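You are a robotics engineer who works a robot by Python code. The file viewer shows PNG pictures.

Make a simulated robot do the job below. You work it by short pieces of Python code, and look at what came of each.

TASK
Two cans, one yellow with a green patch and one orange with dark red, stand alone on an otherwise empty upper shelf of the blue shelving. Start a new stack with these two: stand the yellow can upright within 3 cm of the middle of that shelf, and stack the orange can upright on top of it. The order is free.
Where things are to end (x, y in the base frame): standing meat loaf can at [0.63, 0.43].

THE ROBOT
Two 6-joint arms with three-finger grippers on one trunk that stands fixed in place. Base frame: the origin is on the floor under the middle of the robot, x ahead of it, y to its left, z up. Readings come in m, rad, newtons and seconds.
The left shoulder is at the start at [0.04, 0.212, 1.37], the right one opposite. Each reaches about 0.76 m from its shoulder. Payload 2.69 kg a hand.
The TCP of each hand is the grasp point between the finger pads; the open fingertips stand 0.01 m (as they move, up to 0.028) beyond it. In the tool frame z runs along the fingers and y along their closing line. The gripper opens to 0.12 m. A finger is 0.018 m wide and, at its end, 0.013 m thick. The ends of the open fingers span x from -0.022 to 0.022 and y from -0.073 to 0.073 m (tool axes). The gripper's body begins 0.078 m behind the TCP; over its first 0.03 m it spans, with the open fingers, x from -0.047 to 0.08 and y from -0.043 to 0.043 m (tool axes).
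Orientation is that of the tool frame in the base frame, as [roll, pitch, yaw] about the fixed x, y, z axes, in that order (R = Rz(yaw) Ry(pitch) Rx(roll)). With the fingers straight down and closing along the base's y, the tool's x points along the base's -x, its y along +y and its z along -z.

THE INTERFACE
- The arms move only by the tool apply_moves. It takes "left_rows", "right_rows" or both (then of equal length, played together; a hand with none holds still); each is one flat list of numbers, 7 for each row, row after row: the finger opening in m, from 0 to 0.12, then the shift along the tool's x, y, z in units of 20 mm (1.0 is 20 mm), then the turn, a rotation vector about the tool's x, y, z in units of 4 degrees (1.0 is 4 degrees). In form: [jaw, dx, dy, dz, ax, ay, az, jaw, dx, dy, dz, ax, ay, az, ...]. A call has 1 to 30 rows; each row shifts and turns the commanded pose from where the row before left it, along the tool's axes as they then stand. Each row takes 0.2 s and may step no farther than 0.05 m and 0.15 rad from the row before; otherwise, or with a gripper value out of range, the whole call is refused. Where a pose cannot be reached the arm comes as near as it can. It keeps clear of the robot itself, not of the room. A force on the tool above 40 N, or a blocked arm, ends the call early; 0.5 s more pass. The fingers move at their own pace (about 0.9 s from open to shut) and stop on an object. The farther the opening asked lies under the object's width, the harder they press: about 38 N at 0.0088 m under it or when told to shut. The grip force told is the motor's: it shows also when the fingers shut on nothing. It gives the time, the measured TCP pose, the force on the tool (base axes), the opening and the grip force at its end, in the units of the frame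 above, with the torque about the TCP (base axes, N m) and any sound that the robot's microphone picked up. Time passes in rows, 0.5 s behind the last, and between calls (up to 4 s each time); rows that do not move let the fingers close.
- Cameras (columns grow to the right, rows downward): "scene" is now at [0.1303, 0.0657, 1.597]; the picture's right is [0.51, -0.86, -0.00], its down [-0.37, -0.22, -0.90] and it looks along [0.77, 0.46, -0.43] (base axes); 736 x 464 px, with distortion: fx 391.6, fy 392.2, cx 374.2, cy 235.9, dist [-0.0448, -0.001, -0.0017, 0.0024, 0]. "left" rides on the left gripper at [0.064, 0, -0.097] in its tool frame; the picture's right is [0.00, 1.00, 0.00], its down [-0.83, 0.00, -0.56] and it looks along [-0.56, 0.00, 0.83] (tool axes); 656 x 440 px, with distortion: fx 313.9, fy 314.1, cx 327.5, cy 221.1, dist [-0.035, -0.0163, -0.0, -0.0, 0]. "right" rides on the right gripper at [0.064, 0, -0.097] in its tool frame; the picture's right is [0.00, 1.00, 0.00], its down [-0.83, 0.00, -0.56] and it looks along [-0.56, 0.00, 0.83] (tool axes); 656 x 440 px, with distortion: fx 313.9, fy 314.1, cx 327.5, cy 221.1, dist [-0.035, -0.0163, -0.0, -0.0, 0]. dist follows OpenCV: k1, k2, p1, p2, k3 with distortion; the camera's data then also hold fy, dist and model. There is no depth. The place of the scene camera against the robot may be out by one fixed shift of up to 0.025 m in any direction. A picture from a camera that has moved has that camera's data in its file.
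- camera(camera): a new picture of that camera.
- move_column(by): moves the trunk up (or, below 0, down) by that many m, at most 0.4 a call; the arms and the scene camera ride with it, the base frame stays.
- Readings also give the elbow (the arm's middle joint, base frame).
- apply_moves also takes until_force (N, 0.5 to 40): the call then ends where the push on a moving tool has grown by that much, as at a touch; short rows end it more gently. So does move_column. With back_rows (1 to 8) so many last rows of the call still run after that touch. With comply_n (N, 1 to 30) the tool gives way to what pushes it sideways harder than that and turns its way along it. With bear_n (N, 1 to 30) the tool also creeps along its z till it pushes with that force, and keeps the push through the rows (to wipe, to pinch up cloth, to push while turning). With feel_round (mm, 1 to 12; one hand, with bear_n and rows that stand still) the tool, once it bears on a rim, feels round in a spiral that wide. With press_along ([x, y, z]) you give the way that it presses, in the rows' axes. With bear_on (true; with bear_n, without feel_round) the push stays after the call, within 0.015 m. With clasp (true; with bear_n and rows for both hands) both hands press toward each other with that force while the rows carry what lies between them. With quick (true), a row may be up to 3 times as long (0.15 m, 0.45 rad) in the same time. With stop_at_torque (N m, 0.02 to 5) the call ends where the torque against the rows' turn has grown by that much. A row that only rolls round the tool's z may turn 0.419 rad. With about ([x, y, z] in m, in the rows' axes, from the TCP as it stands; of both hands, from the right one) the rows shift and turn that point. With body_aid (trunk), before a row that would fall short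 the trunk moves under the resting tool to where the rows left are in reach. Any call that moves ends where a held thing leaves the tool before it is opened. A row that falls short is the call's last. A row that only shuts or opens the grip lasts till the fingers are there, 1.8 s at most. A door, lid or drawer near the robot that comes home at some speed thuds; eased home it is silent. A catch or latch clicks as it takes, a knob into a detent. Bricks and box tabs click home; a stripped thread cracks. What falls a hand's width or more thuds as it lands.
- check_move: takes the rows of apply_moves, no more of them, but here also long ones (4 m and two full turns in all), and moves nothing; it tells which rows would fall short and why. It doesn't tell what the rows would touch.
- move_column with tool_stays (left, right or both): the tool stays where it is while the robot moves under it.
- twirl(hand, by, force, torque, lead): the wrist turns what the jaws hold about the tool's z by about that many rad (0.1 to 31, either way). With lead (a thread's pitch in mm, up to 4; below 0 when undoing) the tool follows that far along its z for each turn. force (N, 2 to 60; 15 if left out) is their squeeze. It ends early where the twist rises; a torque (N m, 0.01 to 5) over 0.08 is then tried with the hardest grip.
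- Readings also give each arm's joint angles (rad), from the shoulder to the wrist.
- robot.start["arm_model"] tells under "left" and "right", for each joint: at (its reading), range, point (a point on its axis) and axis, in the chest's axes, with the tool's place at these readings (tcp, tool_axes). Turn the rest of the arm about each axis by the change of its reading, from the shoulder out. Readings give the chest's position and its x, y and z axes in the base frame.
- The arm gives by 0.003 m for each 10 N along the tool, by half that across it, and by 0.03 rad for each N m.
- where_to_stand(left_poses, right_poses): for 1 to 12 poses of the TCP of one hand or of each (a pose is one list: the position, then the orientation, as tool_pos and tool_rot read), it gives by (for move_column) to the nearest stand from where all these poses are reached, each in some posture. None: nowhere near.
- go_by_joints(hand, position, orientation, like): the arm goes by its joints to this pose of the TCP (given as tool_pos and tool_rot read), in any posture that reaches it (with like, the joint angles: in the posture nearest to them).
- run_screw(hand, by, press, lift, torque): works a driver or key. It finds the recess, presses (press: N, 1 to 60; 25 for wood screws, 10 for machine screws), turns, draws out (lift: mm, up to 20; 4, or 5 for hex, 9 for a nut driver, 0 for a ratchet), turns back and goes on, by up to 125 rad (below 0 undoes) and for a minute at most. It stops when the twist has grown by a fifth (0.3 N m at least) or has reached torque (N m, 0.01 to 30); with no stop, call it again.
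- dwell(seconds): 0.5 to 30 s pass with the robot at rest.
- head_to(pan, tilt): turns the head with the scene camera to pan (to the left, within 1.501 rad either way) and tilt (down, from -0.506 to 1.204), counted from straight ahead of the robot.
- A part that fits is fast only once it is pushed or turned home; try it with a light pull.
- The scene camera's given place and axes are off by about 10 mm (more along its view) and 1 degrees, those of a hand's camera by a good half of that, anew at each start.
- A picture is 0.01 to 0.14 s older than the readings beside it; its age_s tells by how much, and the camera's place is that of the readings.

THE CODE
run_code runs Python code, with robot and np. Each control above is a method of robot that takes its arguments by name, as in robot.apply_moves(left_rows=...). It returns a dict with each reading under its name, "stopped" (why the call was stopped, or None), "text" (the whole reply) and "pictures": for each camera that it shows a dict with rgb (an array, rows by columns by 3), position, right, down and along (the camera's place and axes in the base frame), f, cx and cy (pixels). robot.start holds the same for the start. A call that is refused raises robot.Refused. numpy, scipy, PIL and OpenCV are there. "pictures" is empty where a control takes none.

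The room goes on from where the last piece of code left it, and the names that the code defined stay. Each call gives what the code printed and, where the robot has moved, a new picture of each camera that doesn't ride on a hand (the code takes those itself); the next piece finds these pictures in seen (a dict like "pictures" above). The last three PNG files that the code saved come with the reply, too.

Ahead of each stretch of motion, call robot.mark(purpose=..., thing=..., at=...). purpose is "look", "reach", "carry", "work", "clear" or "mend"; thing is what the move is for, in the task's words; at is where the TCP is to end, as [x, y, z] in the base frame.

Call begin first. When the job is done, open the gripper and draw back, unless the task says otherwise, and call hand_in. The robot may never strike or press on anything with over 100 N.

Request:
begin()

```text
The code runs in /workdir/runs/start0.
t: 0.0
left_tool_pos: [0.5373, 0.0848, 1.2951]
left_tool_rot: [3.14, -0.001, -3.141]
left_wrist_force: [-0.3, 0.3, 0.5]
left_torque: [-0.03, 0.01, -0.04]
left_opening: 0.1201
left_grip_force: 0.1
left_joint angles: [1.836, -0.241, 0.0, 0.04, 0.065, -1.869, 0.251]
left_elbow: [0.3058, 0.1405, 1.4725]
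right_tool_pos: [0.5522, -0.2111, 1.1365]
right_tool_rot: [-3.141, 0.0, -3.141]
right_wrist_force: [-0.6, -0.5, -0.2]
right_torque: [-0.03, -0.02, -0.01]
right_opening: 0.1201
right_grip_force: 0.1
right_joint angles: [1.185, 0.0, 0.0, 0.803, 0.0, -1.988, 0.0]
right_elbow: [0.3178, -0.213, 1.2868]
trunk travel left (down, up): [-0.497, 0.0]
chest position: [-0.0004, -0.0001, 1.3698]
chest axes: [[1.0, 0.0, -0.0003], [0.0, 1.0, 0.0], [0.0003, 0.0, 1.0]]
head pan, tilt: [0.539, 0.449]
at 0 s; pictures: scene
```

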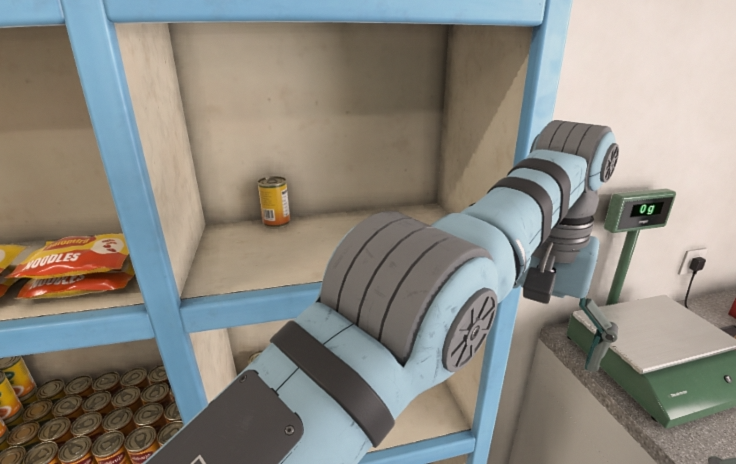

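```python
import numpy as np, cv2
from PIL import Image
print({k:v for k,v in robot.start.items() if k not in('pictures',)})
def snap(c,name=None,scale=2):
    r=robot.camera(camera=c); p=r['pictures'][c]
    im=Image.fromarray(p['rgb']); im=im.resize((im.width*scale,im.height*scale),Image.LANCZOS); im.save((name or c)+'.png')
    print(c,{k:v for k,v in p.items() if k!='rgb'})
    return p
S0=snap('scene');L0=snap('left');R0=snap('right')
```

```text
{'stopped': None, 'text': 't: 0.0\nleft_tool_pos: [0.5373, 0.0848, 1.2951]\nleft_tool_rot: [3.14, -0.001, -3.141]\nleft_wrist_force: [-0.3, 0.3, 0.5]\nleft_torque: [-0.03, 0.01, -0.04]\nleft_opening: 0.1201\nleft_grip_force: 0.1\nleft_joint angles: [1.836, -0.241, 0.0, 0.04, 0.065, -1.869, 0.251]\nleft_elbow: [0.3058, 0.1405, 1.4725]\nright_tool_pos: [0.5522, -0.2111, 1.1365]\nright_tool_rot: [-3.141, 0.0, -3.141]\nright_wrist_force: [-0.6, -0.5, -0.2]\nright_torque: [-0.03, -0.02, -0.01]\nright_opening: 0.1201\nright_grip_force: 0.1\nright_joint angles: [1.185, 0.0, 0.0, 0.803, 0.0, -1.988, 0.0]\nright_elbow: [0.3178, -0.213, 1.2868]\ntrunk travel left (down, up): [-0.497, 0.0]\nchest position: [-0.0004, -0.0001, 1.3698]\nchest axes: [[1.0, 0.0, -0.0003], [0.0, 1.0, 0.0], [0.0003, 0.0, 1.0]]\nhead pan, tilt: [0.539, 0.449]', 't': 0.0, 'left_tool_pos': [0.5373, 0.0848, 1.2951], 'left_tool_rot': [3.14, -0.001, -3.141], 'left_wrist_force': [-0.3, 0.3, 0.5], 'left_torque': [-0.03, 0.01, -0.04], 'left_opening': 0.1201, 'left_grip_force': 0.1, 'left_joint angles': [1.836, -0.241, 0.0, 0.04, 0.065, -1.869, 0.251], 'left_elbow': [0.3058, 0.1405, 1.4725], 'right_tool_pos': [0.5522, -0.2111, 1.1365], 'right_tool_rot': [-3.141, 0.0, -3.141], 'right_wrist_force': [-0.6, -0.5, -0.2], 'right_torque': [-0.03, -0.02, -0.01], 'right_opening':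 0.1201, 'right_grip_force': 0.1, 'right_joint angles': [1.185, 0.0, 0.0, 0.803, 0.0, -1.988, 0.0], 'right_elbow': [0.3178, -0.213, 1.2868], 'trunk travel left (down, up)': [-0.497, 0.0], 'chest position': [-0.0004, -0.0001, 1.3698], 'chest axes': [[1.0, 0.0, -0.0003], [0.0, 1.0, 0.0], [0.0003, 0.0, 1.0]], 'head pan, tilt': [0.539, 0.449], 'arm_model': {'left': {'at': [1.83678, -0.24033, 0.0, 0.03997, 0.06545, -1.86995, 0.2515], 'range': [[-1.15192, 2.96706], [-0.40143, 2.56563], [0.0, 0.0], [0.03491, 2.51327], [-2.86234, 2.86234], [-2.00713, 2.00713], [-3.00197, 3.00197]], 'point': [[0.0397, 0.1474, 0.0001], [0.0397, 0.2121, 0.0001], [0.1221, 0.1912, 0.0226], [0.307, 0.1423, 0.1017], [0.3861, 0.1239, 0.0977], [0.5365, 0.0853, 0.1455], [0.5365, 0.0853, 0.0905]], 'axis': [[0.0, -1.0, 0.0], [-0.263, 0.0, 0.9648], [0.0, 0.0, 0.0], [-0.2297, -0.9712, -0.0626], [-0.9258, 0.2379, -0.2938], [-0.2488, -0.9685, -0.0001], [0.0009, -0.0003, 1.0]], 'slides': [False, False, False, False, False, False, False], 'tcp': [0.5363, 0.0853, -0.0749], 'tool_axes': [[-1.0, 0.0, 0.0009], [0.0, 1.0, 0.0003], [-0.0009, 0.0003, -1.0]]}, 'right': {'at': [1.18578, 0.00017, 0.0, 0.8025, 0.00017, -1.98828, 0.00052], 'range': [[-1.15192, 2.96706], [-0.40143, 2.56563], [0.0, 0.0], [0.03491, 2.51327], [-2.86234, 2.86234], [-2.00713, 2.00713], [-3.00197, 3.00197]], 'point': [[0.0397, -0.1473, 0.0001], [0.0397, -0.212, 0.0001], [0.1212, -0.212, -0.0329], [0.3218, -0.212, -0.0842], [0.4029, -0.212, -0.0785], [0.5513, -0.212, -0.0127], [0.5514, -0.212, -0.0677]], 'axis': [[0.0, -1.0, 0.0], [-0.3753, 0.0, -0.9269], [0.0, 0.0, 0.0], [-0.0001, -1.0, 0.0001], [0.914, 0.0, 0.4056], [0.0, -1.0, -0.0001], [0.0002, 0.0001, -1.0]], 'slides': [False, False, False, False, False, False, False], 'tcp': [0.5514, -0.212, -0.2331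], 'tool_axes': [[-1.0, 0.0005, -0.0002], [0.0005, 1.0, 0.0001], [0.0002, 0.0001, -1.0]]}}}
scene {'position': array([0.1303, 0.0657, 1.597 ]), 'right': array([ 5.139e-01, -8.579e-01, -2.000e-04]), 'down': array([-0.3721, -0.2227, -0.9011]), 'along': array([ 0.773 ,  0.4631, -0.4336]), 'f': 391.6, 'cx': 374.2, 'cy': 235.9, 'fy': 392.2, 'dist': array([-0.0448, -0.001 , -0.0017,  0.0024,  0.    ]), 'model': 'radial', 'age_s': 0.022}
left {'position': array([0.4729, 0.0851, 1.3921]), 'right': array([ 4.4e-03,  1.0e+00, -1.0e-04]), 'down': array([ 0.8314, -0.0035,  0.5556]), 'along': array([ 0.5556, -0.0025, -0.8314]), 'f': 313.9, 'cx': 327.5, 'cy': 221.1, 'fy': 314.1, 'dist': array([-0.035 , -0.0163, -0.    , -0.    ,  0.    ]), 'model': 'radial', 'age_s': 0.034}
right {'position': array([ 0.4882, -0.2123,  1.2349]), 'right': array([-3.4e-03,  1.0e+00,  7.0e-04]), 'down': array([0.8321, 0.0024, 0.5546]), 'along': array([ 0.5546,  0.0025, -0.8321]), 'f': 313.9, 'cx': 327.5, 'cy': 221.1, 'fy': 314.1, 'dist': array([-0.035 , -0.0163, -0.    , -0.    ,  0.    ]), 'model': 'radial', 'age_s': 0.035}
at 0 s; pictures: scene.png, left.png, right.png
```

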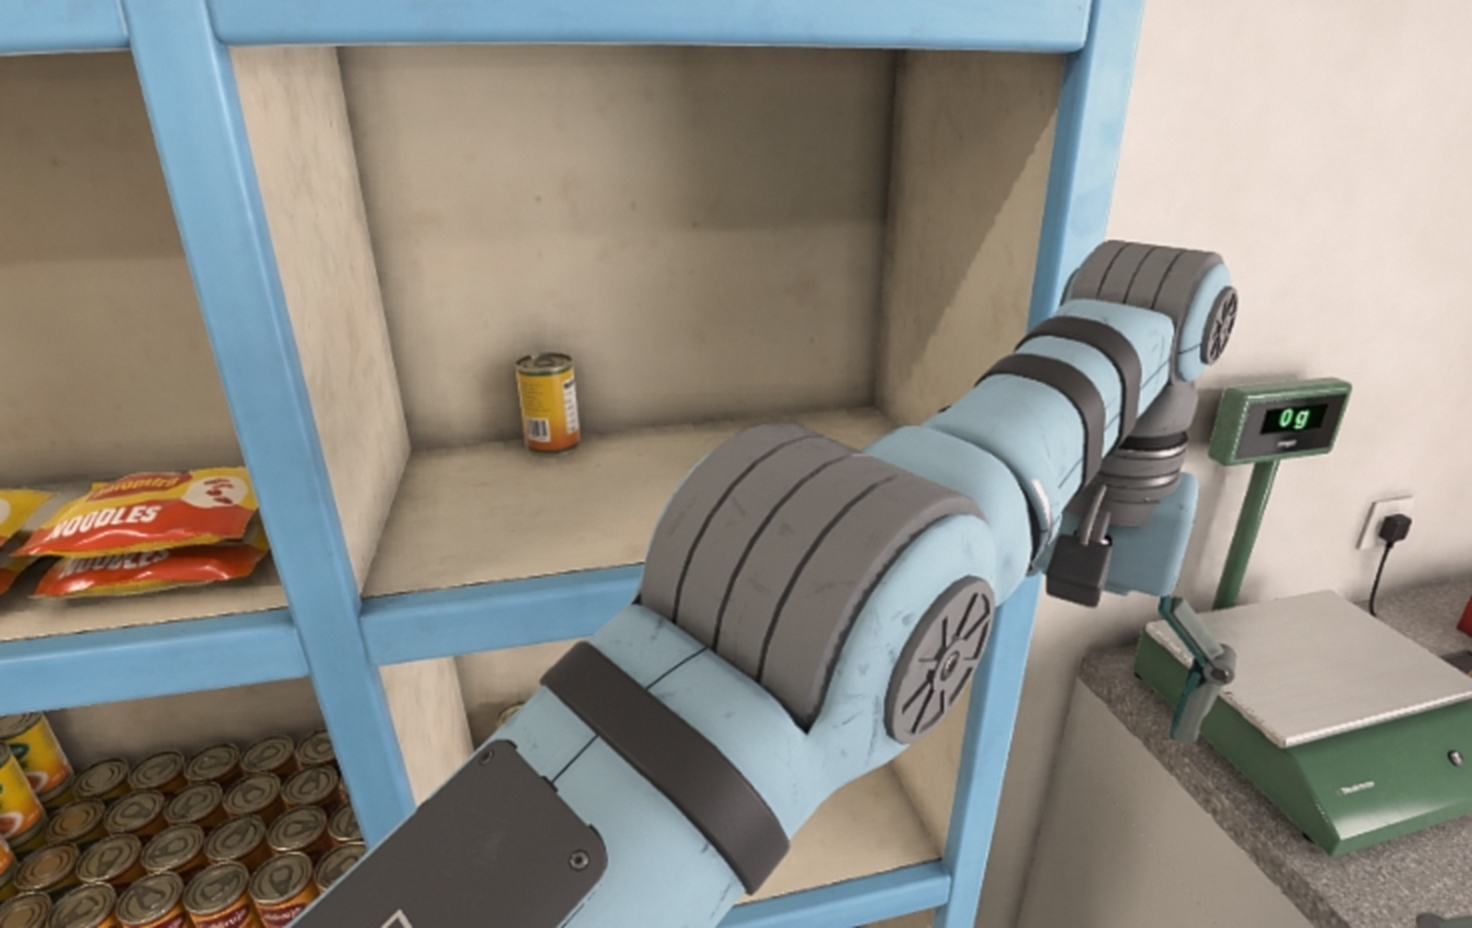

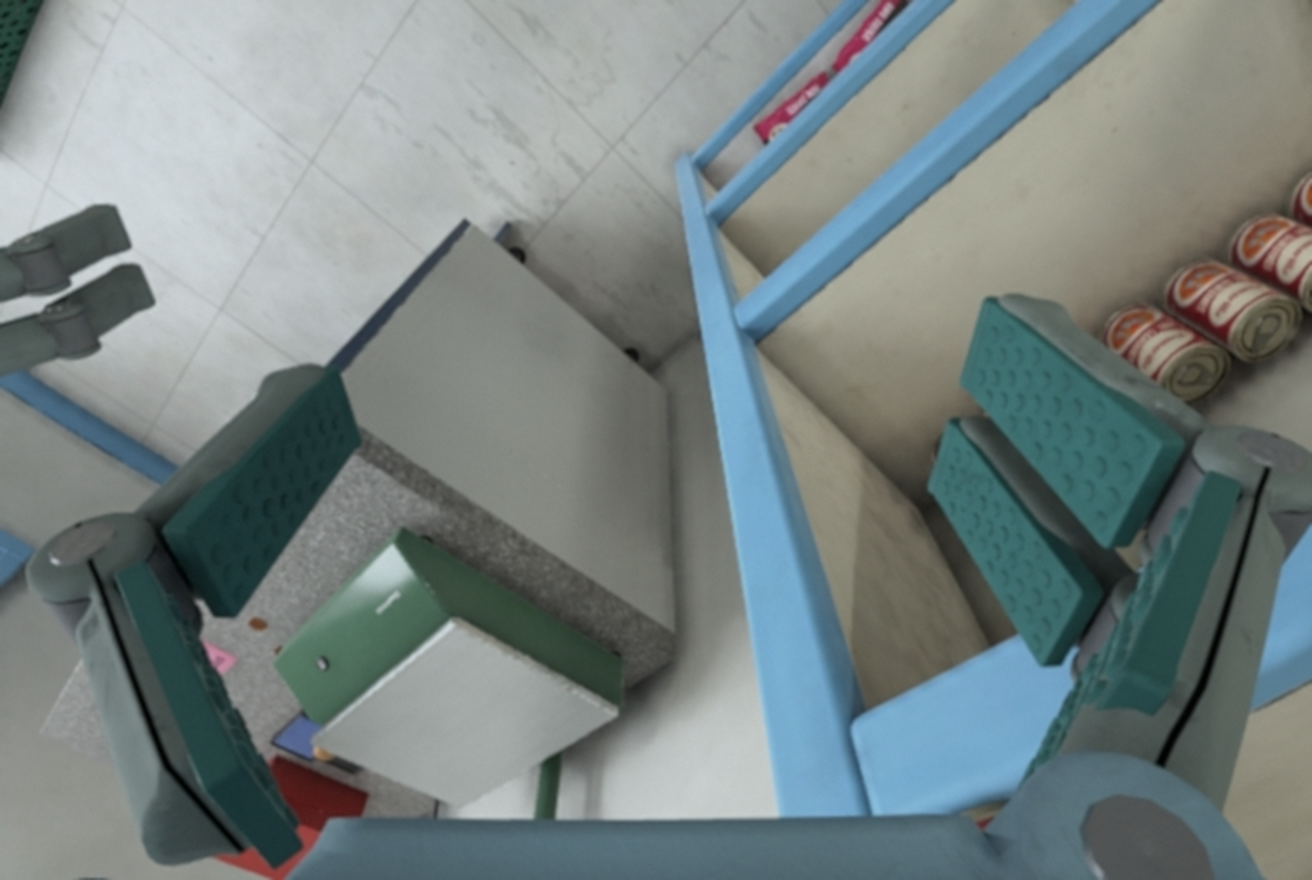

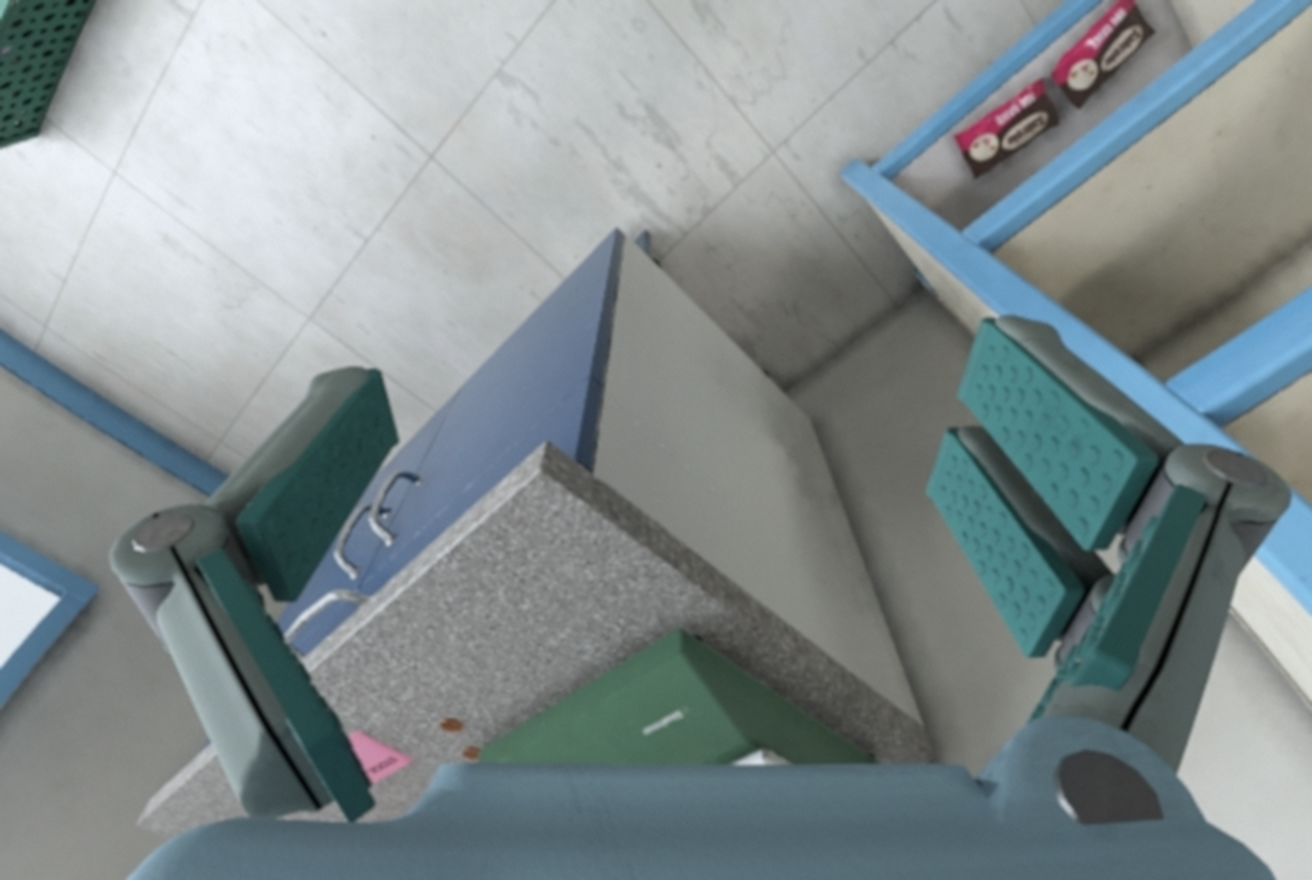

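```python
def ray(p,u,v):
    K=np.array([[p['f'],0,p['cx']],[0,p['fy'],p['cy']],[0,0,1]])
    x,y=cv2.undistortPoints(np.array([[[u,v]]],float),K,np.array(p['dist'],float))[0,0]
    d=x*np.array(p['right'])+y*np.array(p['down'])+np.array(p['along'])
    return np.array(p['position']),d/np.linalg.norm(d)
def onz(p,u,v,z):
    o,d=ray(p,u,v); return o+d*(z-o[2])/d[2]
def proj(p,P):
    P=np.atleast_2d(P)-p['position']
    c=np.stack([P@p['right'],P@p['down'],P@p['along']],1)
    K=np.array([[p['f'],0,p['cx']],[0,p['fy'],p['cy']],[0,0,1]])
    return cv2.projectPoints(c,np.zeros(3),np.zeros(3),K,np.array(p['dist'],float))[0][:,0]
def tri(*rs):
    A=np.zeros((3,3));b=np.zeros(3)
    for o,d in rs:
        M=np.eye(3)-np.outer(d,d);A+=M;b+=M@o
    P=np.linalg.solve(A,b)
    return P,[np.linalg.norm(np.cross(P-o,d)) for o,d in rs]
def crop(p,box,name,s=6,gain=1):
    im=Image.fromarray(np.clip(p['rgb'].astype(float)*gain,0,255).astype(np.uint8)).crop(box); im=im.resize((im.width*s,im.height*s),Image.BICUBIC); im.save(name)
np.set_printoptions(precision=4,suppress=True)
print(tri(ray(S0,945/2,860/2),ray(L0,755/2,342/2)))
for z in (1.15,1.18,1.2,1.22,1.25):
    print(z,[onz(S0,u/2,v/2,z) for u,v in [(411,450),(877,405),(362,597),(640,563),(552,447)]])
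crop(S0,(220,150,320,250),'a.png',8)
crop(S0,(400,150,560,330),'b.png',6)
crop(L0,(400,300,656,440),'c.png',5)
```

```text
(array([0.7074, 0.1727, 0.8825]), [np.float64(0.00029993017243174825), np.float64(0.0002999301724317533)])
1.15 [array([0.7424, 0.9884, 1.15  ]), array([1.2438, 0.493 , 1.15  ]), array([0.4807, 0.7265, 1.15  ]), array([0.6765, 0.5273, 1.15  ]), array([0.8535, 0.8231, 1.15  ])]
1.18 [array([0.7013, 0.9265, 1.18  ]), array([1.169 , 0.4643, 1.18  ]), array([0.4571, 0.6821, 1.18  ]), array([0.6399, 0.4963, 1.18  ]), array([0.8049, 0.7722, 1.18  ])]
1.2 [array([0.6739, 0.8852, 1.2   ]), array([1.1192, 0.4452, 1.2   ]), array([0.4415, 0.6525, 1.2   ]), array([0.6154, 0.4757, 1.2   ]), array([0.7726, 0.7383, 1.2   ])]
1.22 [array([0.6465, 0.8439, 1.22  ]), array([1.0694, 0.4261, 1.22  ]), array([0.4258, 0.623 , 1.22  ]), array([0.591, 0.455, 1.22 ]), array([0.7402, 0.7045, 1.22  ])]
1.25 [array([0.6054, 0.782 , 1.25  ]), array([0.9947, 0.3974, 1.25  ]), array([0.4023, 0.5786, 1.25  ]), array([0.5543, 0.424 , 1.25  ]), array([0.6917, 0.6536, 1.25  ])]
at 0 s; pictures: a.png, b.png, c.png
```

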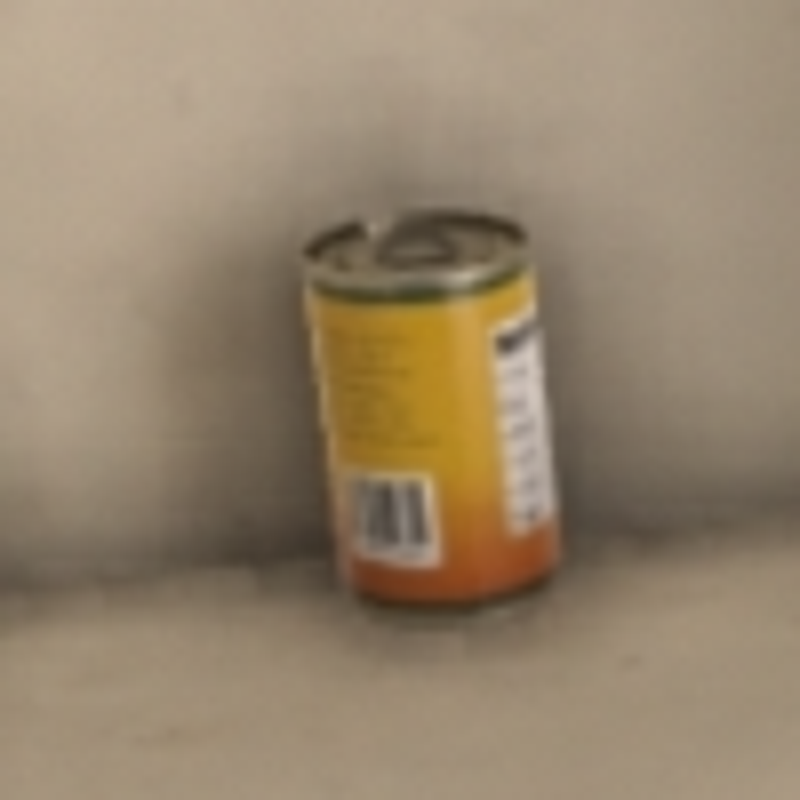

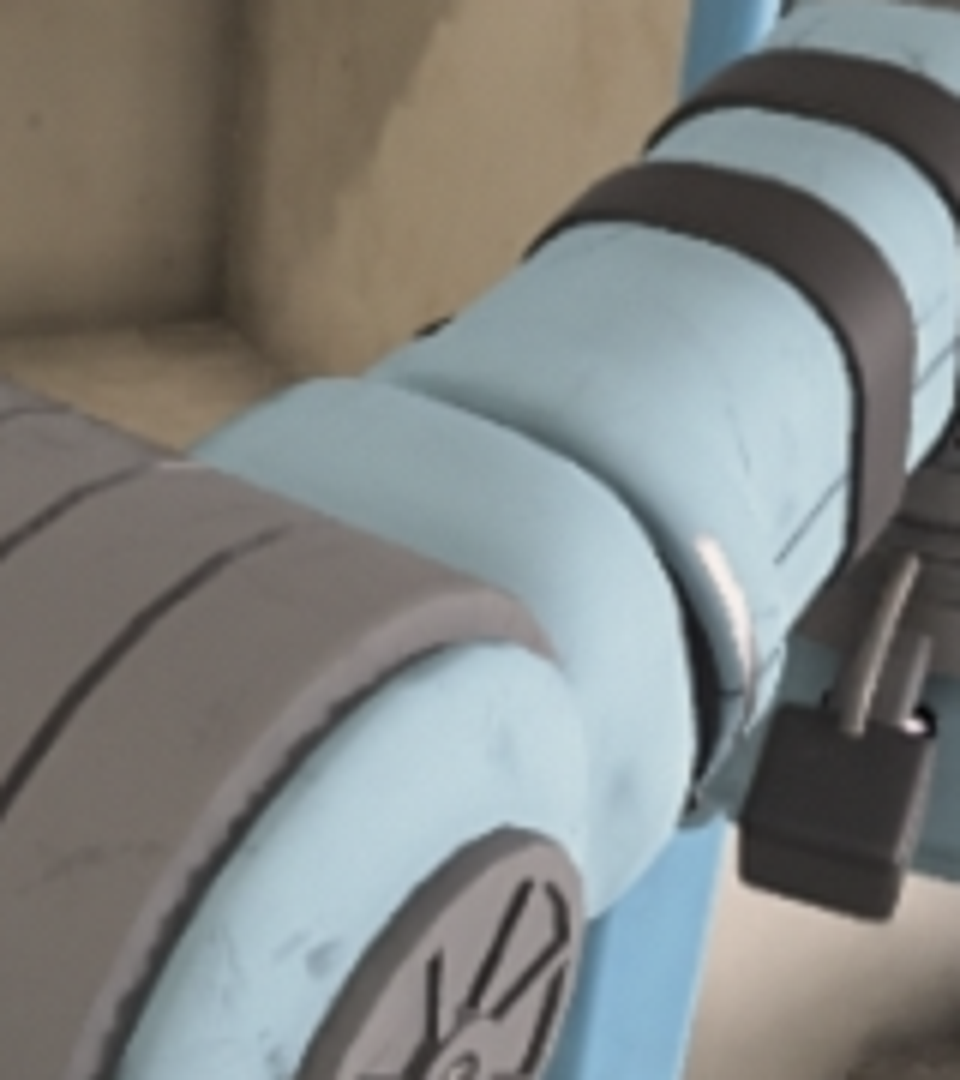

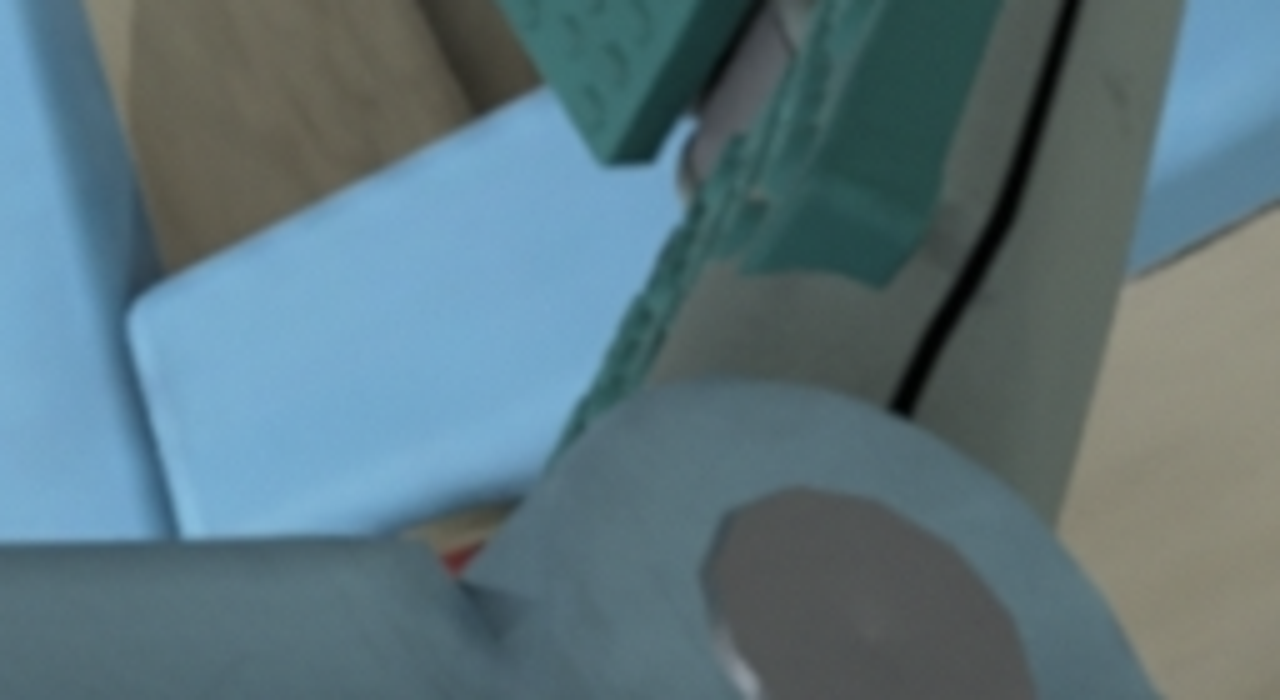

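```python
from scipy.spatial.transform import Rotation as Rot, Slerp
from scipy.optimize import least_squares
AM=robot.start['arm_model']['left']; CH=np.array(robot.start['chest position'])
def fk(q,chest=CH):
    R=np.eye(3);t=np.zeros(3);pts=[]
    for i in range(7):
        p=np.array(AM['point'][i]);a=np.array(AM['axis'][i])
        pts.append(R@p+t+chest)
        if np.linalg.norm(a)>0:
            Ri=Rot.from_rotvec(a/np.linalg.norm(a)*(q[i]-AM['at'][i])).as_matrix()
            t=R@(p-Ri@p)+t;R=R@Ri
    return R@np.array(AM['tcp'])+t+chest,R@np.array(AM['tool_axes']).T,np.array(pts)
idx=[0,1,3,4,5,6]; rng=np.array(AM['range'])[idx]
def ik(P,Rm,q0,chest=CH):
    def f(x):
        q=np.zeros(7);q[idx]=x;p,R,_=fk(q,chest)
        return np.r_[p-P,0.2*Rot.from_matrix(R@Rm.T).as_rotvec()]
    s=least_squares(f,np.clip(np.array(q0)[idx],rng[:,0]+1e-4,rng[:,1]-1e-4),bounds=(rng[:,0],rng[:,1]))
    q=np.zeros(7);q[idx]=s.x
    return q,np.linalg.norm(s.fun)
def ori(yaw,pitch):
    y,p=np.radians([yaw,pitch])
    z=np.array([np.cos(y)*np.cos(p),np.sin(y)*np.cos(p),-np.sin(p)]);yy=np.array([-np.sin(y),np.cos(y),0])
    return np.stack([np.cross(yy,z),yy,z],1)
zs=1.292
C=[onz(S0,u/2,v/2,zs) for u,v in [(411,450),(877,405),(362,597),(640,563)]];print(C,(C[1]+C[2])/2)
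n=np.array([0.708,0.706,0]);n/=np.linalg.norm(n);l=np.array([-n[1],n[0],0])
def onplane(p,u,v,nn,c):
    o,d=ray(p,u,v);return o+d*(c-o@nn)/(d@nn)
for c in C: print(c@n,c@l)
for nm,(u,v) in dict(topL=(225,42),topR=(1082,50),postL=(360,618),beamLbot=(372,665)).items():
    P=onplane(S0,u/2,v/2,n,0.607);print(nm,P,P@l)
for nm,(u,v) in dict(beambotR=(426,362),top=(645,345)).items():
    for c in(0.607,0.625):
        P=onplane(L0,u,v,n,c);print(nm,P,P@l)
print('yellow bottom front',onz(S0,220+455/8-.5,150+618/8-.5,zs),'top',onz(S0,220+417/8-.5,150+247/8-.5,zs+.088))
print('orange rim',onz(S0,472,204,zs+.088), 'bottom',onz(L0,492,410,zs+.003))
q0=np.array(robot.start['left_joint angles'])
for P,y,p in [((.63,.59,1.35),40,30),((.63,.59,1.35),40,25),((.5,.48,1.37),40,25),((.42,.4,1.38),40,25),((.63,.43,1.35),30,25),((.63,.43,1.44),25,25),((.70,.25,1.35),15,25)]:
    q,e=ik(np.array(P),ori(y,p),q0);print(P,y,p,q,round(e,4),fk(q)[2][[3,5]])
```

```text
[array([0.5479, 0.6953, 1.292 ]), array([0.89  , 0.3573, 1.292 ]), array([0.3694, 0.5165, 1.292 ]), array([0.503 , 0.3807, 1.292 ])] [0.6297 0.4369 1.292 ]
0.8789264464840526 0.10543615061696274
0.8825217559958736 -0.37547931450200256
0.6262808159100228 0.10496851667290943
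0.6249739470758104 -0.08564180135645082
topL [0.3591 0.4995 1.6257] 0.10014953873921997
topR [0.6919 0.1658 1.6247] -0.37110151257126417
postL [0.3566 0.502  1.288 ] 0.10366256207522019
beamLbot [0.3562 0.5024 1.2487] 0.10419864477636435
beambotR [0.6973 0.1604 1.2531] -0.37877746081017594
beambotR [0.7163 0.1668 1.2413] -0.3877007513376175
top [0.6095 0.2484 1.3037] -0.2545165740721697
top [0.6211 0.2622 1.2962] -0.2528917480911232
yellow bottom front [0.6129 0.5711 1.292 ] top [0.6208 0.5776 1.38  ]
orange rim [0.6914 0.2263 1.38  ] bottom [0.6873 0.1921 1.295 ]
(0.63, 0.59, 1.35) 40 30 [ 1.4205  0.54    0.      0.6767 -0.1152 -1.088   0.2026] 0.0 [[0.292  0.3626 1.3597]
 [0.4837 0.4674 1.4602]]
(0.63, 0.59, 1.35) 40 25 [ 1.7391  0.5055  0.      0.0349 -0.3631 -0.7001  0.3048] 0.0198 [[0.2874 0.3539 1.4402]
 [0.4974 0.47   1.4563]]
(0.5, 0.48, 1.37) 40 25 [ 1.9706  0.3467  0.      0.0349 -0.5215 -1.3853  0.3781] 0.1321 [[0.2824 0.3115 1.5028]
 [0.4975 0.393  1.5728]]
(0.42, 0.4, 1.38) 40 25 [ 2.0641  0.1773  0.      0.0349 -0.6171 -1.7646  0.49  ] 0.1898 [[0.2802 0.2636 1.5309]
 [0.4972 0.3059 1.6257]]
(0.63, 0.43, 1.35) 30 25 [ 1.0841  0.3391  0.      1.4247 -0.1326 -1.4325  0.2552] 0.0 [[0.2966 0.3094 1.2652]
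 [0.457  0.3302 1.4431]]
(0.63, 0.43, 1.44) 25 25 [ 1.3506  0.3516  0.      1.2808 -0.0519 -1.5165  0.1103] 0.0 [[0.3138 0.3129 1.3369]
 [0.4489 0.3456 1.5331]]
(0.7, 0.25, 1.35) 15 25 [ 1.1987 -0.0334  0.      1.1812 -0.283  -1.2713  0.201 ] 0.0 [[0.3222 0.2022 1.2893]
 [0.507  0.1984 1.4431]]
at 0 s; pictures: none, as the robot has not moved
```

```python
last=robot.start
def pose(r=None):
    r=r or last
    return np.array(r['left_tool_pos']),Rot.from_euler('xyz',r['left_tool_rot']).as_matrix()
def rows_from(P0,R0,poses):
    rows=[]
    for P,Rm,j in poses:
        d=R0.T@(P-P0);a=Rot.from_matrix(R0.T@Rm).as_rotvec()
        assert np.linalg.norm(d)<0.05 and np.linalg.norm(a)<0.15,(np.linalg.norm(d),np.linalg.norm(a))
        rows+=[float(j)]+list(map(float,d/0.02))+list(map(float,np.degrees(a)/4));P0,R0=P,Rm
    return rows
from math import comb
def bez(ctrl,s):
    m=len(ctrl)-1;return sum(comb(m,i)*s**i*(1-s)**(m-i)*np.array(c,float) for i,c in enumerate(ctrl))
def path(ctrl,Ra,Rb,ja,jb,N,ease=0.7):
    sl=Slerp([0,1],Rot.from_matrix([Ra,Rb]));out=[]
    for k in range(1,N+1):
        t=k/N;s=min(1,(1-ease)*t+ease*(3*t*t-2*t**3))
        out.append((bez(ctrl,s),sl(s).as_matrix(),ja+(jb-ja)*s))
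    return out
def show(ps,q=None,step=2):
    q=np.array([1.3,0,0,0.9,0,-1.4,0.2]) if q is None else q
    for i,(P,Rm,j) in enumerate(ps):
        q,e=ik(P,Rm,q);pt=fk(q)[2]
        if i%step==0 or i==len(ps)-1: print(i,P,'n %.3f l %.3f'%(P@n,P@l),q.round(2),round(e,4),'wrist n,l,z',np.round([pt[5]@n,pt[5]@l,pt[5][2]],3),'elbow',pt[3].round(3))
P0,Rr0=pose()
ps=path([P0,(0.53,0.16,1.35),(0.47,0.33,1.385),(0.49,0.46,1.375)],Rr0,ori(40,28),0.12,0.09,18)
show(ps)
print(robot.check_move(left_rows=rows_from(P0,Rr0,ps))['text'])
```

```text
0 [0.5367 0.0901 1.2988] n 0.444 l -0.315 [ 1.85 -0.24  0.    0.03  0.05 -1.86  0.26] 0.0024 wrist n,l,z [ 0.44  -0.316  1.52 ] elbow [0.306 0.143 1.474]
2 [0.5336 0.1106 1.3112] n 0.456 l -0.298 [ 1.88 -0.22  0.    0.03  0.   -1.87  0.28] 0.0154 wrist n,l,z [ 0.445 -0.308  1.534] elbow [0.304 0.148 1.482]
4 [0.5266 0.1452 1.3276] n 0.475 l -0.269 [ 1.91 -0.18  0.    0.03 -0.07 -1.88  0.3 ] 0.0356 wrist n,l,z [ 0.456 -0.293  1.554] elbow [0.301 0.159 1.493]
6 [0.5158 0.1935 1.3446] n 0.502 l -0.227 [ 1.95 -0.12  0.    0.03 -0.17 -1.88  0.3 ] 0.0606 wrist n,l,z [ 0.477 -0.268  1.575] elbow [0.299 0.176 1.504]
8 [0.5034 0.2519 1.3594] n 0.534 l -0.177 [ 1.99 -0.04  0.    0.03 -0.26 -1.86  0.3 ] 0.0863 wrist n,l,z [ 0.506 -0.232  1.594] elbow [0.295 0.202 1.514]
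10 [0.4928 0.3138 1.3699] n 0.571 l -0.126 [ 2.02  0.07  0.    0.03 -0.35 -1.81  0.29] 0.108 wrist n,l,z [ 0.54  -0.187  1.607] elbow [0.291 0.232 1.521]
12 [0.4869 0.3718 1.3755] n 0.607 l -0.081 [ 2.03  0.17  0.    0.03 -0.42 -1.72  0.3 ] 0.1228 wrist n,l,z [ 0.573 -0.142  1.61 ] elbow [0.286 0.262 1.523]
14 [0.4862 0.4192 1.3767] n 0.640 l -0.047 [ 2.02  0.25  0.    0.03 -0.47 -1.61  0.32] 0.1306 wrist n,l,z [ 0.597 -0.108  1.604] elbow [0.282 0.285 1.519]
16 [0.4887 0.451  1.3756] n 0.665 l -0.026 [ 2.01  0.3   0.    0.03 -0.51 -1.51  0.36] 0.1335 wrist n,l,z [ 0.613 -0.089  1.593] elbow [0.281 0.299 1.513]
17 [0.49  0.46  1.375] n 0.672 l -0.020 [ 2.    0.31  0.    0.03 -0.52 -1.48  0.38] 0.1339 wrist n,l,z [ 0.617 -0.084  1.588] elbow [0.281 0.302 1.511]
left hand would fall short: row 1, 2, 3, 4, 5, 6, 7, 8, 9, 10, 11, 12, 13, 14, 15, 16, 17, 18 (row 1: joint 3 at its end (1 is at the shoulder); short by 0.004 m and 0.017 rad; another posture of the arm reaches the last pose; with body_aid the robot looks for a place from which the rows are in reach)
at 0 s; pictures: scene
```

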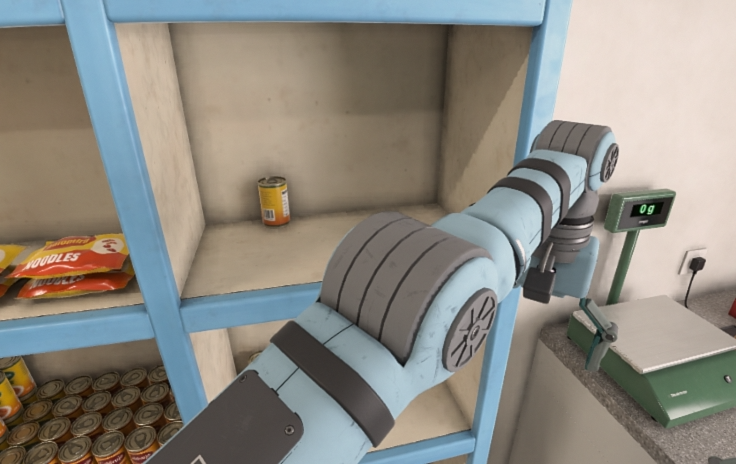

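```python
def nlz(P): P=np.atleast_2d(P);return np.stack([P@n,P@l,P[:,2]],1)
def xyz(a,b,z): return a*n+b*l+np.array([0,0,z])
BOX={'shelf':((0.603,-0.38,1.245),(0.88,0.105,1.293)),'top':((0.603,-0.38,1.62),(0.88,0.105,1.70)),
 'left':((0.60,0.102,0),(0.88,0.145,2)),'right':((0.60,-0.42,0),(0.88,-0.374,2)),'back':((0.878,-0.42,0),(0.9,0.5,2))}
def bd(P,b):
    lo,hi=map(np.array,b);Q=nlz(P);d=np.maximum(lo-Q,Q-hi)
    return np.where((d<0).all(1),d.max(1),np.linalg.norm(np.maximum(d,0),axis=1))
def handpts(j):
    w=j/2+0.013
    H=[(x,s*w,z) for x in(-.022,.022) for s in(-1,1) for z in(.025,0)]
    H+=[(x,s*(w+0.02),-0.035) for x in(-.022,.022) for s in(-1,1)]
    H+=[(x,s*.05,z) for x in(-.047,.047) for s in(-1,1) for z in(-.078,-.11,-.14)]
    H+=[(.085,s*.025,z) for s in(-1,1) for z in(-.078,-.12)]
    return np.array(H)
def clear(q,j):
    P,Rm,pt=fk(q);H=P+handpts(j)@Rm.T
    A=np.array([pt[3]+(pt[5]-pt[3])*t for t in np.linspace(0,1,8)]+[pt[6]])
    return {k:(round(float(bd(H,b).min()),3),round(float(bd(A,b).min()-0.05),3)) for k,b in BOX.items()}
qs=np.array([0.8,0.3,0,1.8,0,-1.5,0.2])
for P,y,p in [((0.46,0.40,1.385),38,28),((0.49,0.46,1.38),40,28)]:
    q1,e=ik(np.array(P),ori(y,p),qs);print('goal',P,q1,e)
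    for t in np.linspace(0,1,11):
        q=q0+(q1-q0)*t;print(round(t,1),fk(q)[0],clear(q,.12))
```

```text
goal (0.46, 0.4, 1.385) [ 0.925   0.3163  0.      2.1777 -0.3695 -2.0071  0.1774] 0.02978817546833829
0.0 [0.536  0.0849 1.2945] {'shelf': (0.09, 0.184), 'top': (0.208, 0.144), 'left': (0.357, 0.307), 'right': (0.109, 0.12), 'back': (0.357, 0.388)}
0.1 [0.5679 0.112  1.3014] {'shelf': (0.055, 0.169), 'top': (0.186, 0.12), 'left': (0.345, 0.29), 'right': (0.086, 0.097), 'back': (0.321, 0.359)}
0.2 [0.5922 0.1455 1.3082] {'shelf': (0.015, 0.156), 'top': (0.17, 0.101), 'left': (0.328, 0.273), 'right': (0.085, 0.084), 'back': (0.287, 0.332)}
0.3 [0.6079 0.1835 1.3148] {'shelf': (0.004, 0.147), 'top': (0.16, 0.09), 'left': (0.306, 0.256), 'right': (0.057, 0.087), 'back': (0.253, 0.311)}
0.4 [0.6144 0.224  1.3215] {'shelf': (-0.005, 0.141), 'top': (0.153, 0.085), 'left': (0.279, 0.24), 'right': (0.026, 0.103), 'back': (0.222, 0.295)}
0.5 [0.6113 0.2646 1.3288] {'shelf': (0.002, 0.136), 'top': (0.149, 0.088), 'left': (0.246, 0.222), 'right': (0.05, 0.13), 'back': (0.198, 0.287)}
0.6 [0.599  0.3031 1.337 ] {'shelf': (0.01, 0.133), 'top': (0.145, 0.097), 'left': (0.209, 0.205), 'right': (0.081, 0.162), 'back': (0.183, 0.287)}
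0.7 [0.5782 0.3374 1.3462] {'shelf': (0.02, 0.13), 'top': (0.143, 0.112), 'left': (0.171, 0.189), 'right': (0.118, 0.197), 'back': (0.178, 0.295)}
0.8 [0.5499 0.3657 1.3564] {'shelf': (0.03, 0.128), 'top': (0.145, 0.134), 'left': (0.132, 0.171), 'right': (0.156, 0.234), 'back': (0.183, 0.31)}
0.9 [0.5155 0.3869 1.3672] {'shelf': (0.042, 0.132), 'top': (0.154, 0.153), 'left': (0.094, 0.152), 'right': (0.194, 0.271), 'back': (0.197, 0.333)}
1.0 [0.4763 0.4005 1.3781] {'shelf': (0.054, 0.141), 'top': (0.17, 0.177), 'left': (0.06, 0.145), 'right': (0.231, 0.309), 'back': (0.22, 0.361)}
goal (0.49, 0.46, 1.38) [ 0.9966  0.5705  0.      1.9616 -0.0365 -1.9882  0.3428] 4.6703683212805294e-14
0.0 [0.536  0.0849 1.2945] {'shelf': (0.09, 0.184), 'top': (0.208, 0.144), 'left': (0.357, 0.307), 'right': (0.109, 0.12), 'back': (0.357, 0.388)}
0.1 [0.5668 0.1187 1.3003] {'shelf': (0.053, 0.162), 'top': (0.187, 0.112), 'left': (0.338, 0.282), 'right': (0.089, 0.092), 'back': (0.317, 0.349)}
0.2 [0.5904 0.1598 1.305 ] {'shelf': (0.009, 0.145), 'top': (0.174, 0.087), 'left': (0.314, 0.258), 'right': (0.07, 0.081), 'back': (0.279, 0.314)}
0.3 [0.6055 0.2061 1.3093] {'shelf': (-0.009, 0.134), 'top': (0.164, 0.072), 'left': (0.286, 0.233), 'right': (0.042, 0.092), 'back': (0.244, 0.284)}
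0.4 [0.6116 0.255  1.3137] {'shelf': (-0.019, 0.127), 'top': (0.154, 0.065), 'left': (0.253, 0.207), 'right': (0.043, 0.119), 'back': (0.207, 0.261)}
0.5 [0.6084 0.3037 1.3194] {'shelf': (-0.015, 0.124), 'top': (0.15, 0.065), 'left': (0.215, 0.18), 'right': (0.077, 0.155), 'back': (0.178, 0.247)}
0.6 [0.5965 0.3495 1.3269] {'shelf': (-0.007, 0.113), 'top': (0.146, 0.069), 'left': (0.175, 0.154), 'right': (0.117, 0.192), 'back': (0.157, 0.241)}
0.7 [0.5772 0.3899 1.3368] {'shelf': (0.003, 0.102), 'top': (0.141, 0.077), 'left': (0.133, 0.13), 'right': (0.158, 0.229), 'back': (0.146, 0.245)}
0.8 [0.5518 0.4227 1.3493] {'shelf': (0.018, 0.096), 'top': (0.137, 0.09), 'left': (0.094, 0.112), 'right': (0.197, 0.263), 'back': (0.144, 0.257)}
0.9 [0.5222 0.4464 1.364 ] {'shelf': (0.036, 0.096), 'top': (0.135, 0.109), 'left': (0.057, 0.093), 'right': (0.233, 0.295), 'back': (0.151, 0.276)}
1.0 [0.49 0.46 1.38] {'shelf': (0.056, 0.101), 'top': (0.136, 0.13), 'left': (0.026, 0.082), 'right': (0.263, 0.324), 'back': (0.168, 0.302)}
at 0 s; pictures: none, as the robot has not moved
```

```python
for P,y,p in [((0.555,0.14,1.37),10,25),((0.555,0.17,1.38),10,22),((0.55,0.20,1.385),12,20)]:
    q1,e=ik(np.array(P),ori(y,p),qs);print('goal',P,q1,e)
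    for t in np.linspace(0,1,9):
        q=q0+(q1-q0)*t;c=clear(q,.12);print(round(t,2),fk(q)[0],c['shelf'],c['right'],c['top'])
```

```text
goal (0.555, 0.14, 1.37) [ 0.9813 -0.4014  0.      1.9402 -0.5273 -1.7592 -0.0921] 0.011606744502313898
0.0 [0.536  0.0849 1.2945] (0.09, 0.184) (0.109, 0.12) (0.208, 0.144)
0.12 [0.5686 0.0773 1.2987] (0.074, 0.186) (0.09, 0.118) (0.198, 0.15)
0.25 [0.5935 0.0714 1.3065] (0.058, 0.19) (0.063, 0.121) (0.19, 0.159)
0.38 [0.61   0.069  1.3172] (0.049, 0.196) (0.046, 0.127) (0.185, 0.169)
0.5 [0.6178 0.0715 1.3297] (0.051, 0.201) (0.037, 0.137) (0.182, 0.182)
0.62 [0.6166 0.0802 1.3429] (0.058, 0.206) (0.036, 0.151) (0.184, 0.196)
0.75 [0.6064 0.0957 1.3551] (0.059, 0.21) (0.05, 0.171) (0.189, 0.205)
0.88 [0.587  0.1183 1.365 ] (0.064, 0.214) (0.081, 0.197) (0.198, 0.218)
1.0 [0.5585 0.1474 1.3711] (0.068, 0.218) (0.119, 0.23) (0.207, 0.233)
goal (0.555, 0.17, 1.38) [ 0.9593 -0.3624  0.      2.0013 -0.5211 -1.7257 -0.1122] 2.8476216899509883e-09
0.0 [0.536  0.0849 1.2945] (0.09, 0.184) (0.109, 0.12) (0.208, 0.144)
0.12 [0.5709 0.0791 1.2995] (0.071, 0.185) (0.088, 0.116) (0.197, 0.148)
0.25 [0.5976 0.0756 1.3084] (0.052, 0.188) (0.058, 0.117) (0.187, 0.155)
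0.38 [0.6153 0.076  1.3203] (0.042, 0.192) (0.039, 0.122) (0.179, 0.164)
0.5 [0.6234 0.0818 1.3341] (0.047, 0.196) (0.029, 0.132) (0.176, 0.176)
0.62 [0.6217 0.094  1.3486] (0.048, 0.2) (0.032, 0.147) (0.176, 0.189)
0.75 [0.6098 0.1129 1.362 ] (0.053, 0.204) (0.055, 0.168) (0.181, 0.199)
0.88 [0.5876 0.1385 1.373 ] (0.061, 0.208) (0.093, 0.198) (0.19, 0.212)
1.0 [0.555 0.17  1.38 ] (0.068, 0.212) (0.106, 0.235) (0.198, 0.23)
goal (0.55, 0.2, 1.385) [ 0.9536 -0.2699  0.      2.0546 -0.4646 -1.7484 -0.0924] 1.5385673273225904e-07
0.0 [0.536  0.0849 1.2945] (0.09, 0.184) (0.109, 0.12) (0.208, 0.144)
0.12 [0.5723 0.0834 1.301 ] (0.068, 0.183) (0.086, 0.112) (0.194, 0.143)
0.25 [0.6    0.0854 1.3109] (0.044, 0.183) (0.056, 0.11) (0.181, 0.145)
0.38 [0.6183 0.0919 1.3234] (0.032, 0.185) (0.036, 0.112) (0.171, 0.151)
0.5 [0.6265 0.1034 1.3375] (0.037, 0.187) (0.032, 0.122) (0.165, 0.161)
0.62 [0.624  0.1204 1.352 ] (0.036, 0.189) (0.047, 0.139) (0.164, 0.174)
0.75 [0.6104 0.1427 1.3656] (0.046, 0.192) (0.076, 0.164) (0.169, 0.184)
0.88 [0.5857 0.1696 1.3769] (0.056, 0.195) (0.085, 0.199) (0.179, 0.199)
1.0 [0.55  0.2   1.385] (0.066, 0.201) (0.096, 0.241) (0.189, 0.22)
at 0 s; pictures: none, as the robot has not moved
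```

```python
for P,y,p in [((0.58,0.08,1.31),-5,58),((0.565,0.10,1.33),0,42),((0.555,0.115,1.34),0,35)]:
    q1,e=ik(np.array(P),ori(y,p),qs);print('goal',P,q1,e)
    for t in np.linspace(0,1,7):
        q=q0+(q1-q0)*t;c=clear(q,.12);print(round(t,2),fk(q)[0],c['shelf'],c['right'],c['top'])
```

```text
goal (0.58, 0.08, 1.31) [ 1.2626 -0.3213  0.      1.291  -0.2181 -2.0039  0.0438] 1.0566245136371187e-10
0.0 [0.536  0.0849 1.2945] (0.09, 0.184) (0.109, 0.12) (0.208, 0.144)
0.17 [0.5572 0.0786 1.2962] (0.083, 0.185) (0.096, 0.118) (0.203, 0.148)
0.33 [0.5729 0.0737 1.2987] (0.073, 0.187) (0.086, 0.12) (0.199, 0.153)
0.5 [0.583  0.0709 1.3017] (0.066, 0.19) (0.073, 0.125) (0.197, 0.161)
0.67 [0.5875 0.0708 1.3048] (0.062, 0.192) (0.067, 0.133) (0.197, 0.17)
0.83 [0.5865 0.0737 1.3077] (0.06, 0.195) (0.066, 0.144) (0.2, 0.181)
1.0 [0.58 0.08 1.31] (0.06, 0.198) (0.071, 0.159) (0.205, 0.194)
goal (0.565, 0.1, 1.33) [ 1.0697 -0.3987  0.      1.7054 -0.4149 -1.9265 -0.0556] 4.355291928337727e-06
0.0 [0.536  0.0849 1.2945] (0.09, 0.184) (0.109, 0.12) (0.208, 0.144)
0.17 [0.567  0.0748 1.2973] (0.077, 0.187) (0.092, 0.12) (0.201, 0.153)
0.33 [0.5878 0.0671 1.3029] (0.065, 0.192) (0.069, 0.126) (0.197, 0.165)
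0.5 [0.598  0.0642 1.3104] (0.058, 0.199) (0.058, 0.138) (0.196, 0.179)
0.67 [0.5974 0.068  1.3186] (0.059, 0.204) (0.057, 0.153) (0.199, 0.196)
0.83 [0.5864 0.0798 1.3257] (0.063, 0.21) (0.066, 0.175) (0.207, 0.215)
1.0 [0.565 0.1   1.33 ] (0.068, 0.214) (0.092, 0.204) (0.219, 0.233)
goal (0.555, 0.115, 1.34) [ 0.9931 -0.4014  0.      1.8753 -0.4225 -1.8836 -0.1233] 0.00011825777938385547
0.0 [0.536  0.0849 1.2945] (0.09, 0.184) (0.109, 0.12) (0.208, 0.144)
0.17 [0.5713 0.0732 1.2981] (0.074, 0.187) (0.088, 0.12) (0.2, 0.153)
0.33 [0.594  0.0648 1.3055] (0.061, 0.193) (0.062, 0.127) (0.195, 0.166)
0.5 [0.6038 0.063  1.3154] (0.056, 0.199) (0.052, 0.139) (0.194, 0.182)
0.67 [0.6005 0.0701 1.326 ] (0.059, 0.205) (0.051, 0.158) (0.198, 0.201)
0.83 [0.5842 0.0875 1.335 ] (0.067, 0.21) (0.066, 0.185) (0.207, 0.221)
1.0 [0.555  0.1151 1.34  ] (0.073, 0.216) (0.105, 0.223) (0.224, 0.241)
at 0 s; pictures: none, as the robot has not moved
```

```python
def rpy(Rm): return [float(x) for x in Rot.from_matrix(Rm).as_euler('xyz')]
PA=np.array([0.566,0.105,1.33]);RA=ori(-2,42)
qA,e=ik(PA,RA,qs);print(qA,e)
ps=path([PA,(0.555,0.2,1.375),(0.50,0.34,1.385),(0.51,0.465,1.375)],RA,ori(40,25),0.12,0.09,16)
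show(ps,qA)
robot.mark(purpose='reach',thing='yellow can',at=[0.63,0.59,1.35])
last=robot.go_by_joints(hand='left',position=PA.tolist(),orientation=rpy(RA),like=qA.tolist());print(last['text'])
L1=snap('left')
```

```text
[ 1.0719 -0.3621  0.      1.7159 -0.3508 -1.942  -0.0683] 4.21783708054015e-10
0 [0.565  0.1127 1.3335] n 0.480 l -0.319 [ 1.08 -0.35  0.    1.73 -0.36 -1.95 -0.07] 0.0 wrist n,l,z [ 0.364 -0.201  1.48 ] elbow [0.295 0.111 1.264]
2 [0.5603 0.1413 1.3448] n 0.497 l -0.296 [ 1.09 -0.31  0.    1.78 -0.38 -1.98 -0.06] 0.0 wrist n,l,z [ 0.37  -0.184  1.486] elbow [0.3   0.124 1.264]
4 [0.5507 0.1858 1.3579] n 0.521 l -0.257 [ 1.09 -0.23  0.    1.86 -0.41 -2.01 -0.06] 0.0031 wrist n,l,z [ 0.378 -0.158  1.49 ] elbow [0.305 0.145 1.262]
6 [0.5373 0.2426 1.3691] n 0.552 l -0.208 [ 1.07 -0.12  0.    1.95 -0.42 -2.01 -0.05] 0.0097 wrist n,l,z [ 0.39  -0.128  1.486] elbow [0.307 0.177 1.253]
8 [0.5234 0.3055 1.376 ] n 0.586 l -0.153 [ 1.04  0.06  0.    2.01 -0.35 -2.01  0.03] 0.0124 wrist n,l,z [ 0.411 -0.092  1.481] elbow [0.306 0.229 1.246]
10 [0.5133 0.367  1.3785] n 0.623 l -0.103 [ 1.02  0.27  0.    2.02 -0.21 -2.01  0.15] 0.007 wrist n,l,z [ 0.438 -0.055  1.479] elbow [0.294 0.291 1.246]
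12 [0.509  0.4191 1.3777] n 0.656 l -0.063 [ 1.    0.43  0.    1.98 -0.12 -1.97  0.26] 0.0 wrist n,l,z [ 0.463 -0.03   1.478] elbow [0.278 0.335 1.25 ]
14 [0.5093 0.455  1.3758] n 0.682 l -0.037 [ 0.97  0.53  0.    1.93 -0.08 -1.89  0.33] 0.0 wrist n,l,z [ 0.484 -0.017  1.47 ] elbow [0.264 0.359 1.249]
15 [0.51  0.465 1.375] n 0.689 l -0.031 [ 0.96  0.55  0.    1.91 -0.08 -1.86  0.35] 0.0 wrist n,l,z [ 0.49  -0.014  1.468] elbow [0.261 0.364 1.25 ]
Traceback (most recent call last):
  File "code8", line 8, in <module>
    last=robot.go_by_joints(hand='left',position=PA.tolist(),orientation=rpy(RA),like=qA.tolist());print(last['text'])
Refused: it found no way there; nothing moved
at 0 s; pictures: scene
```

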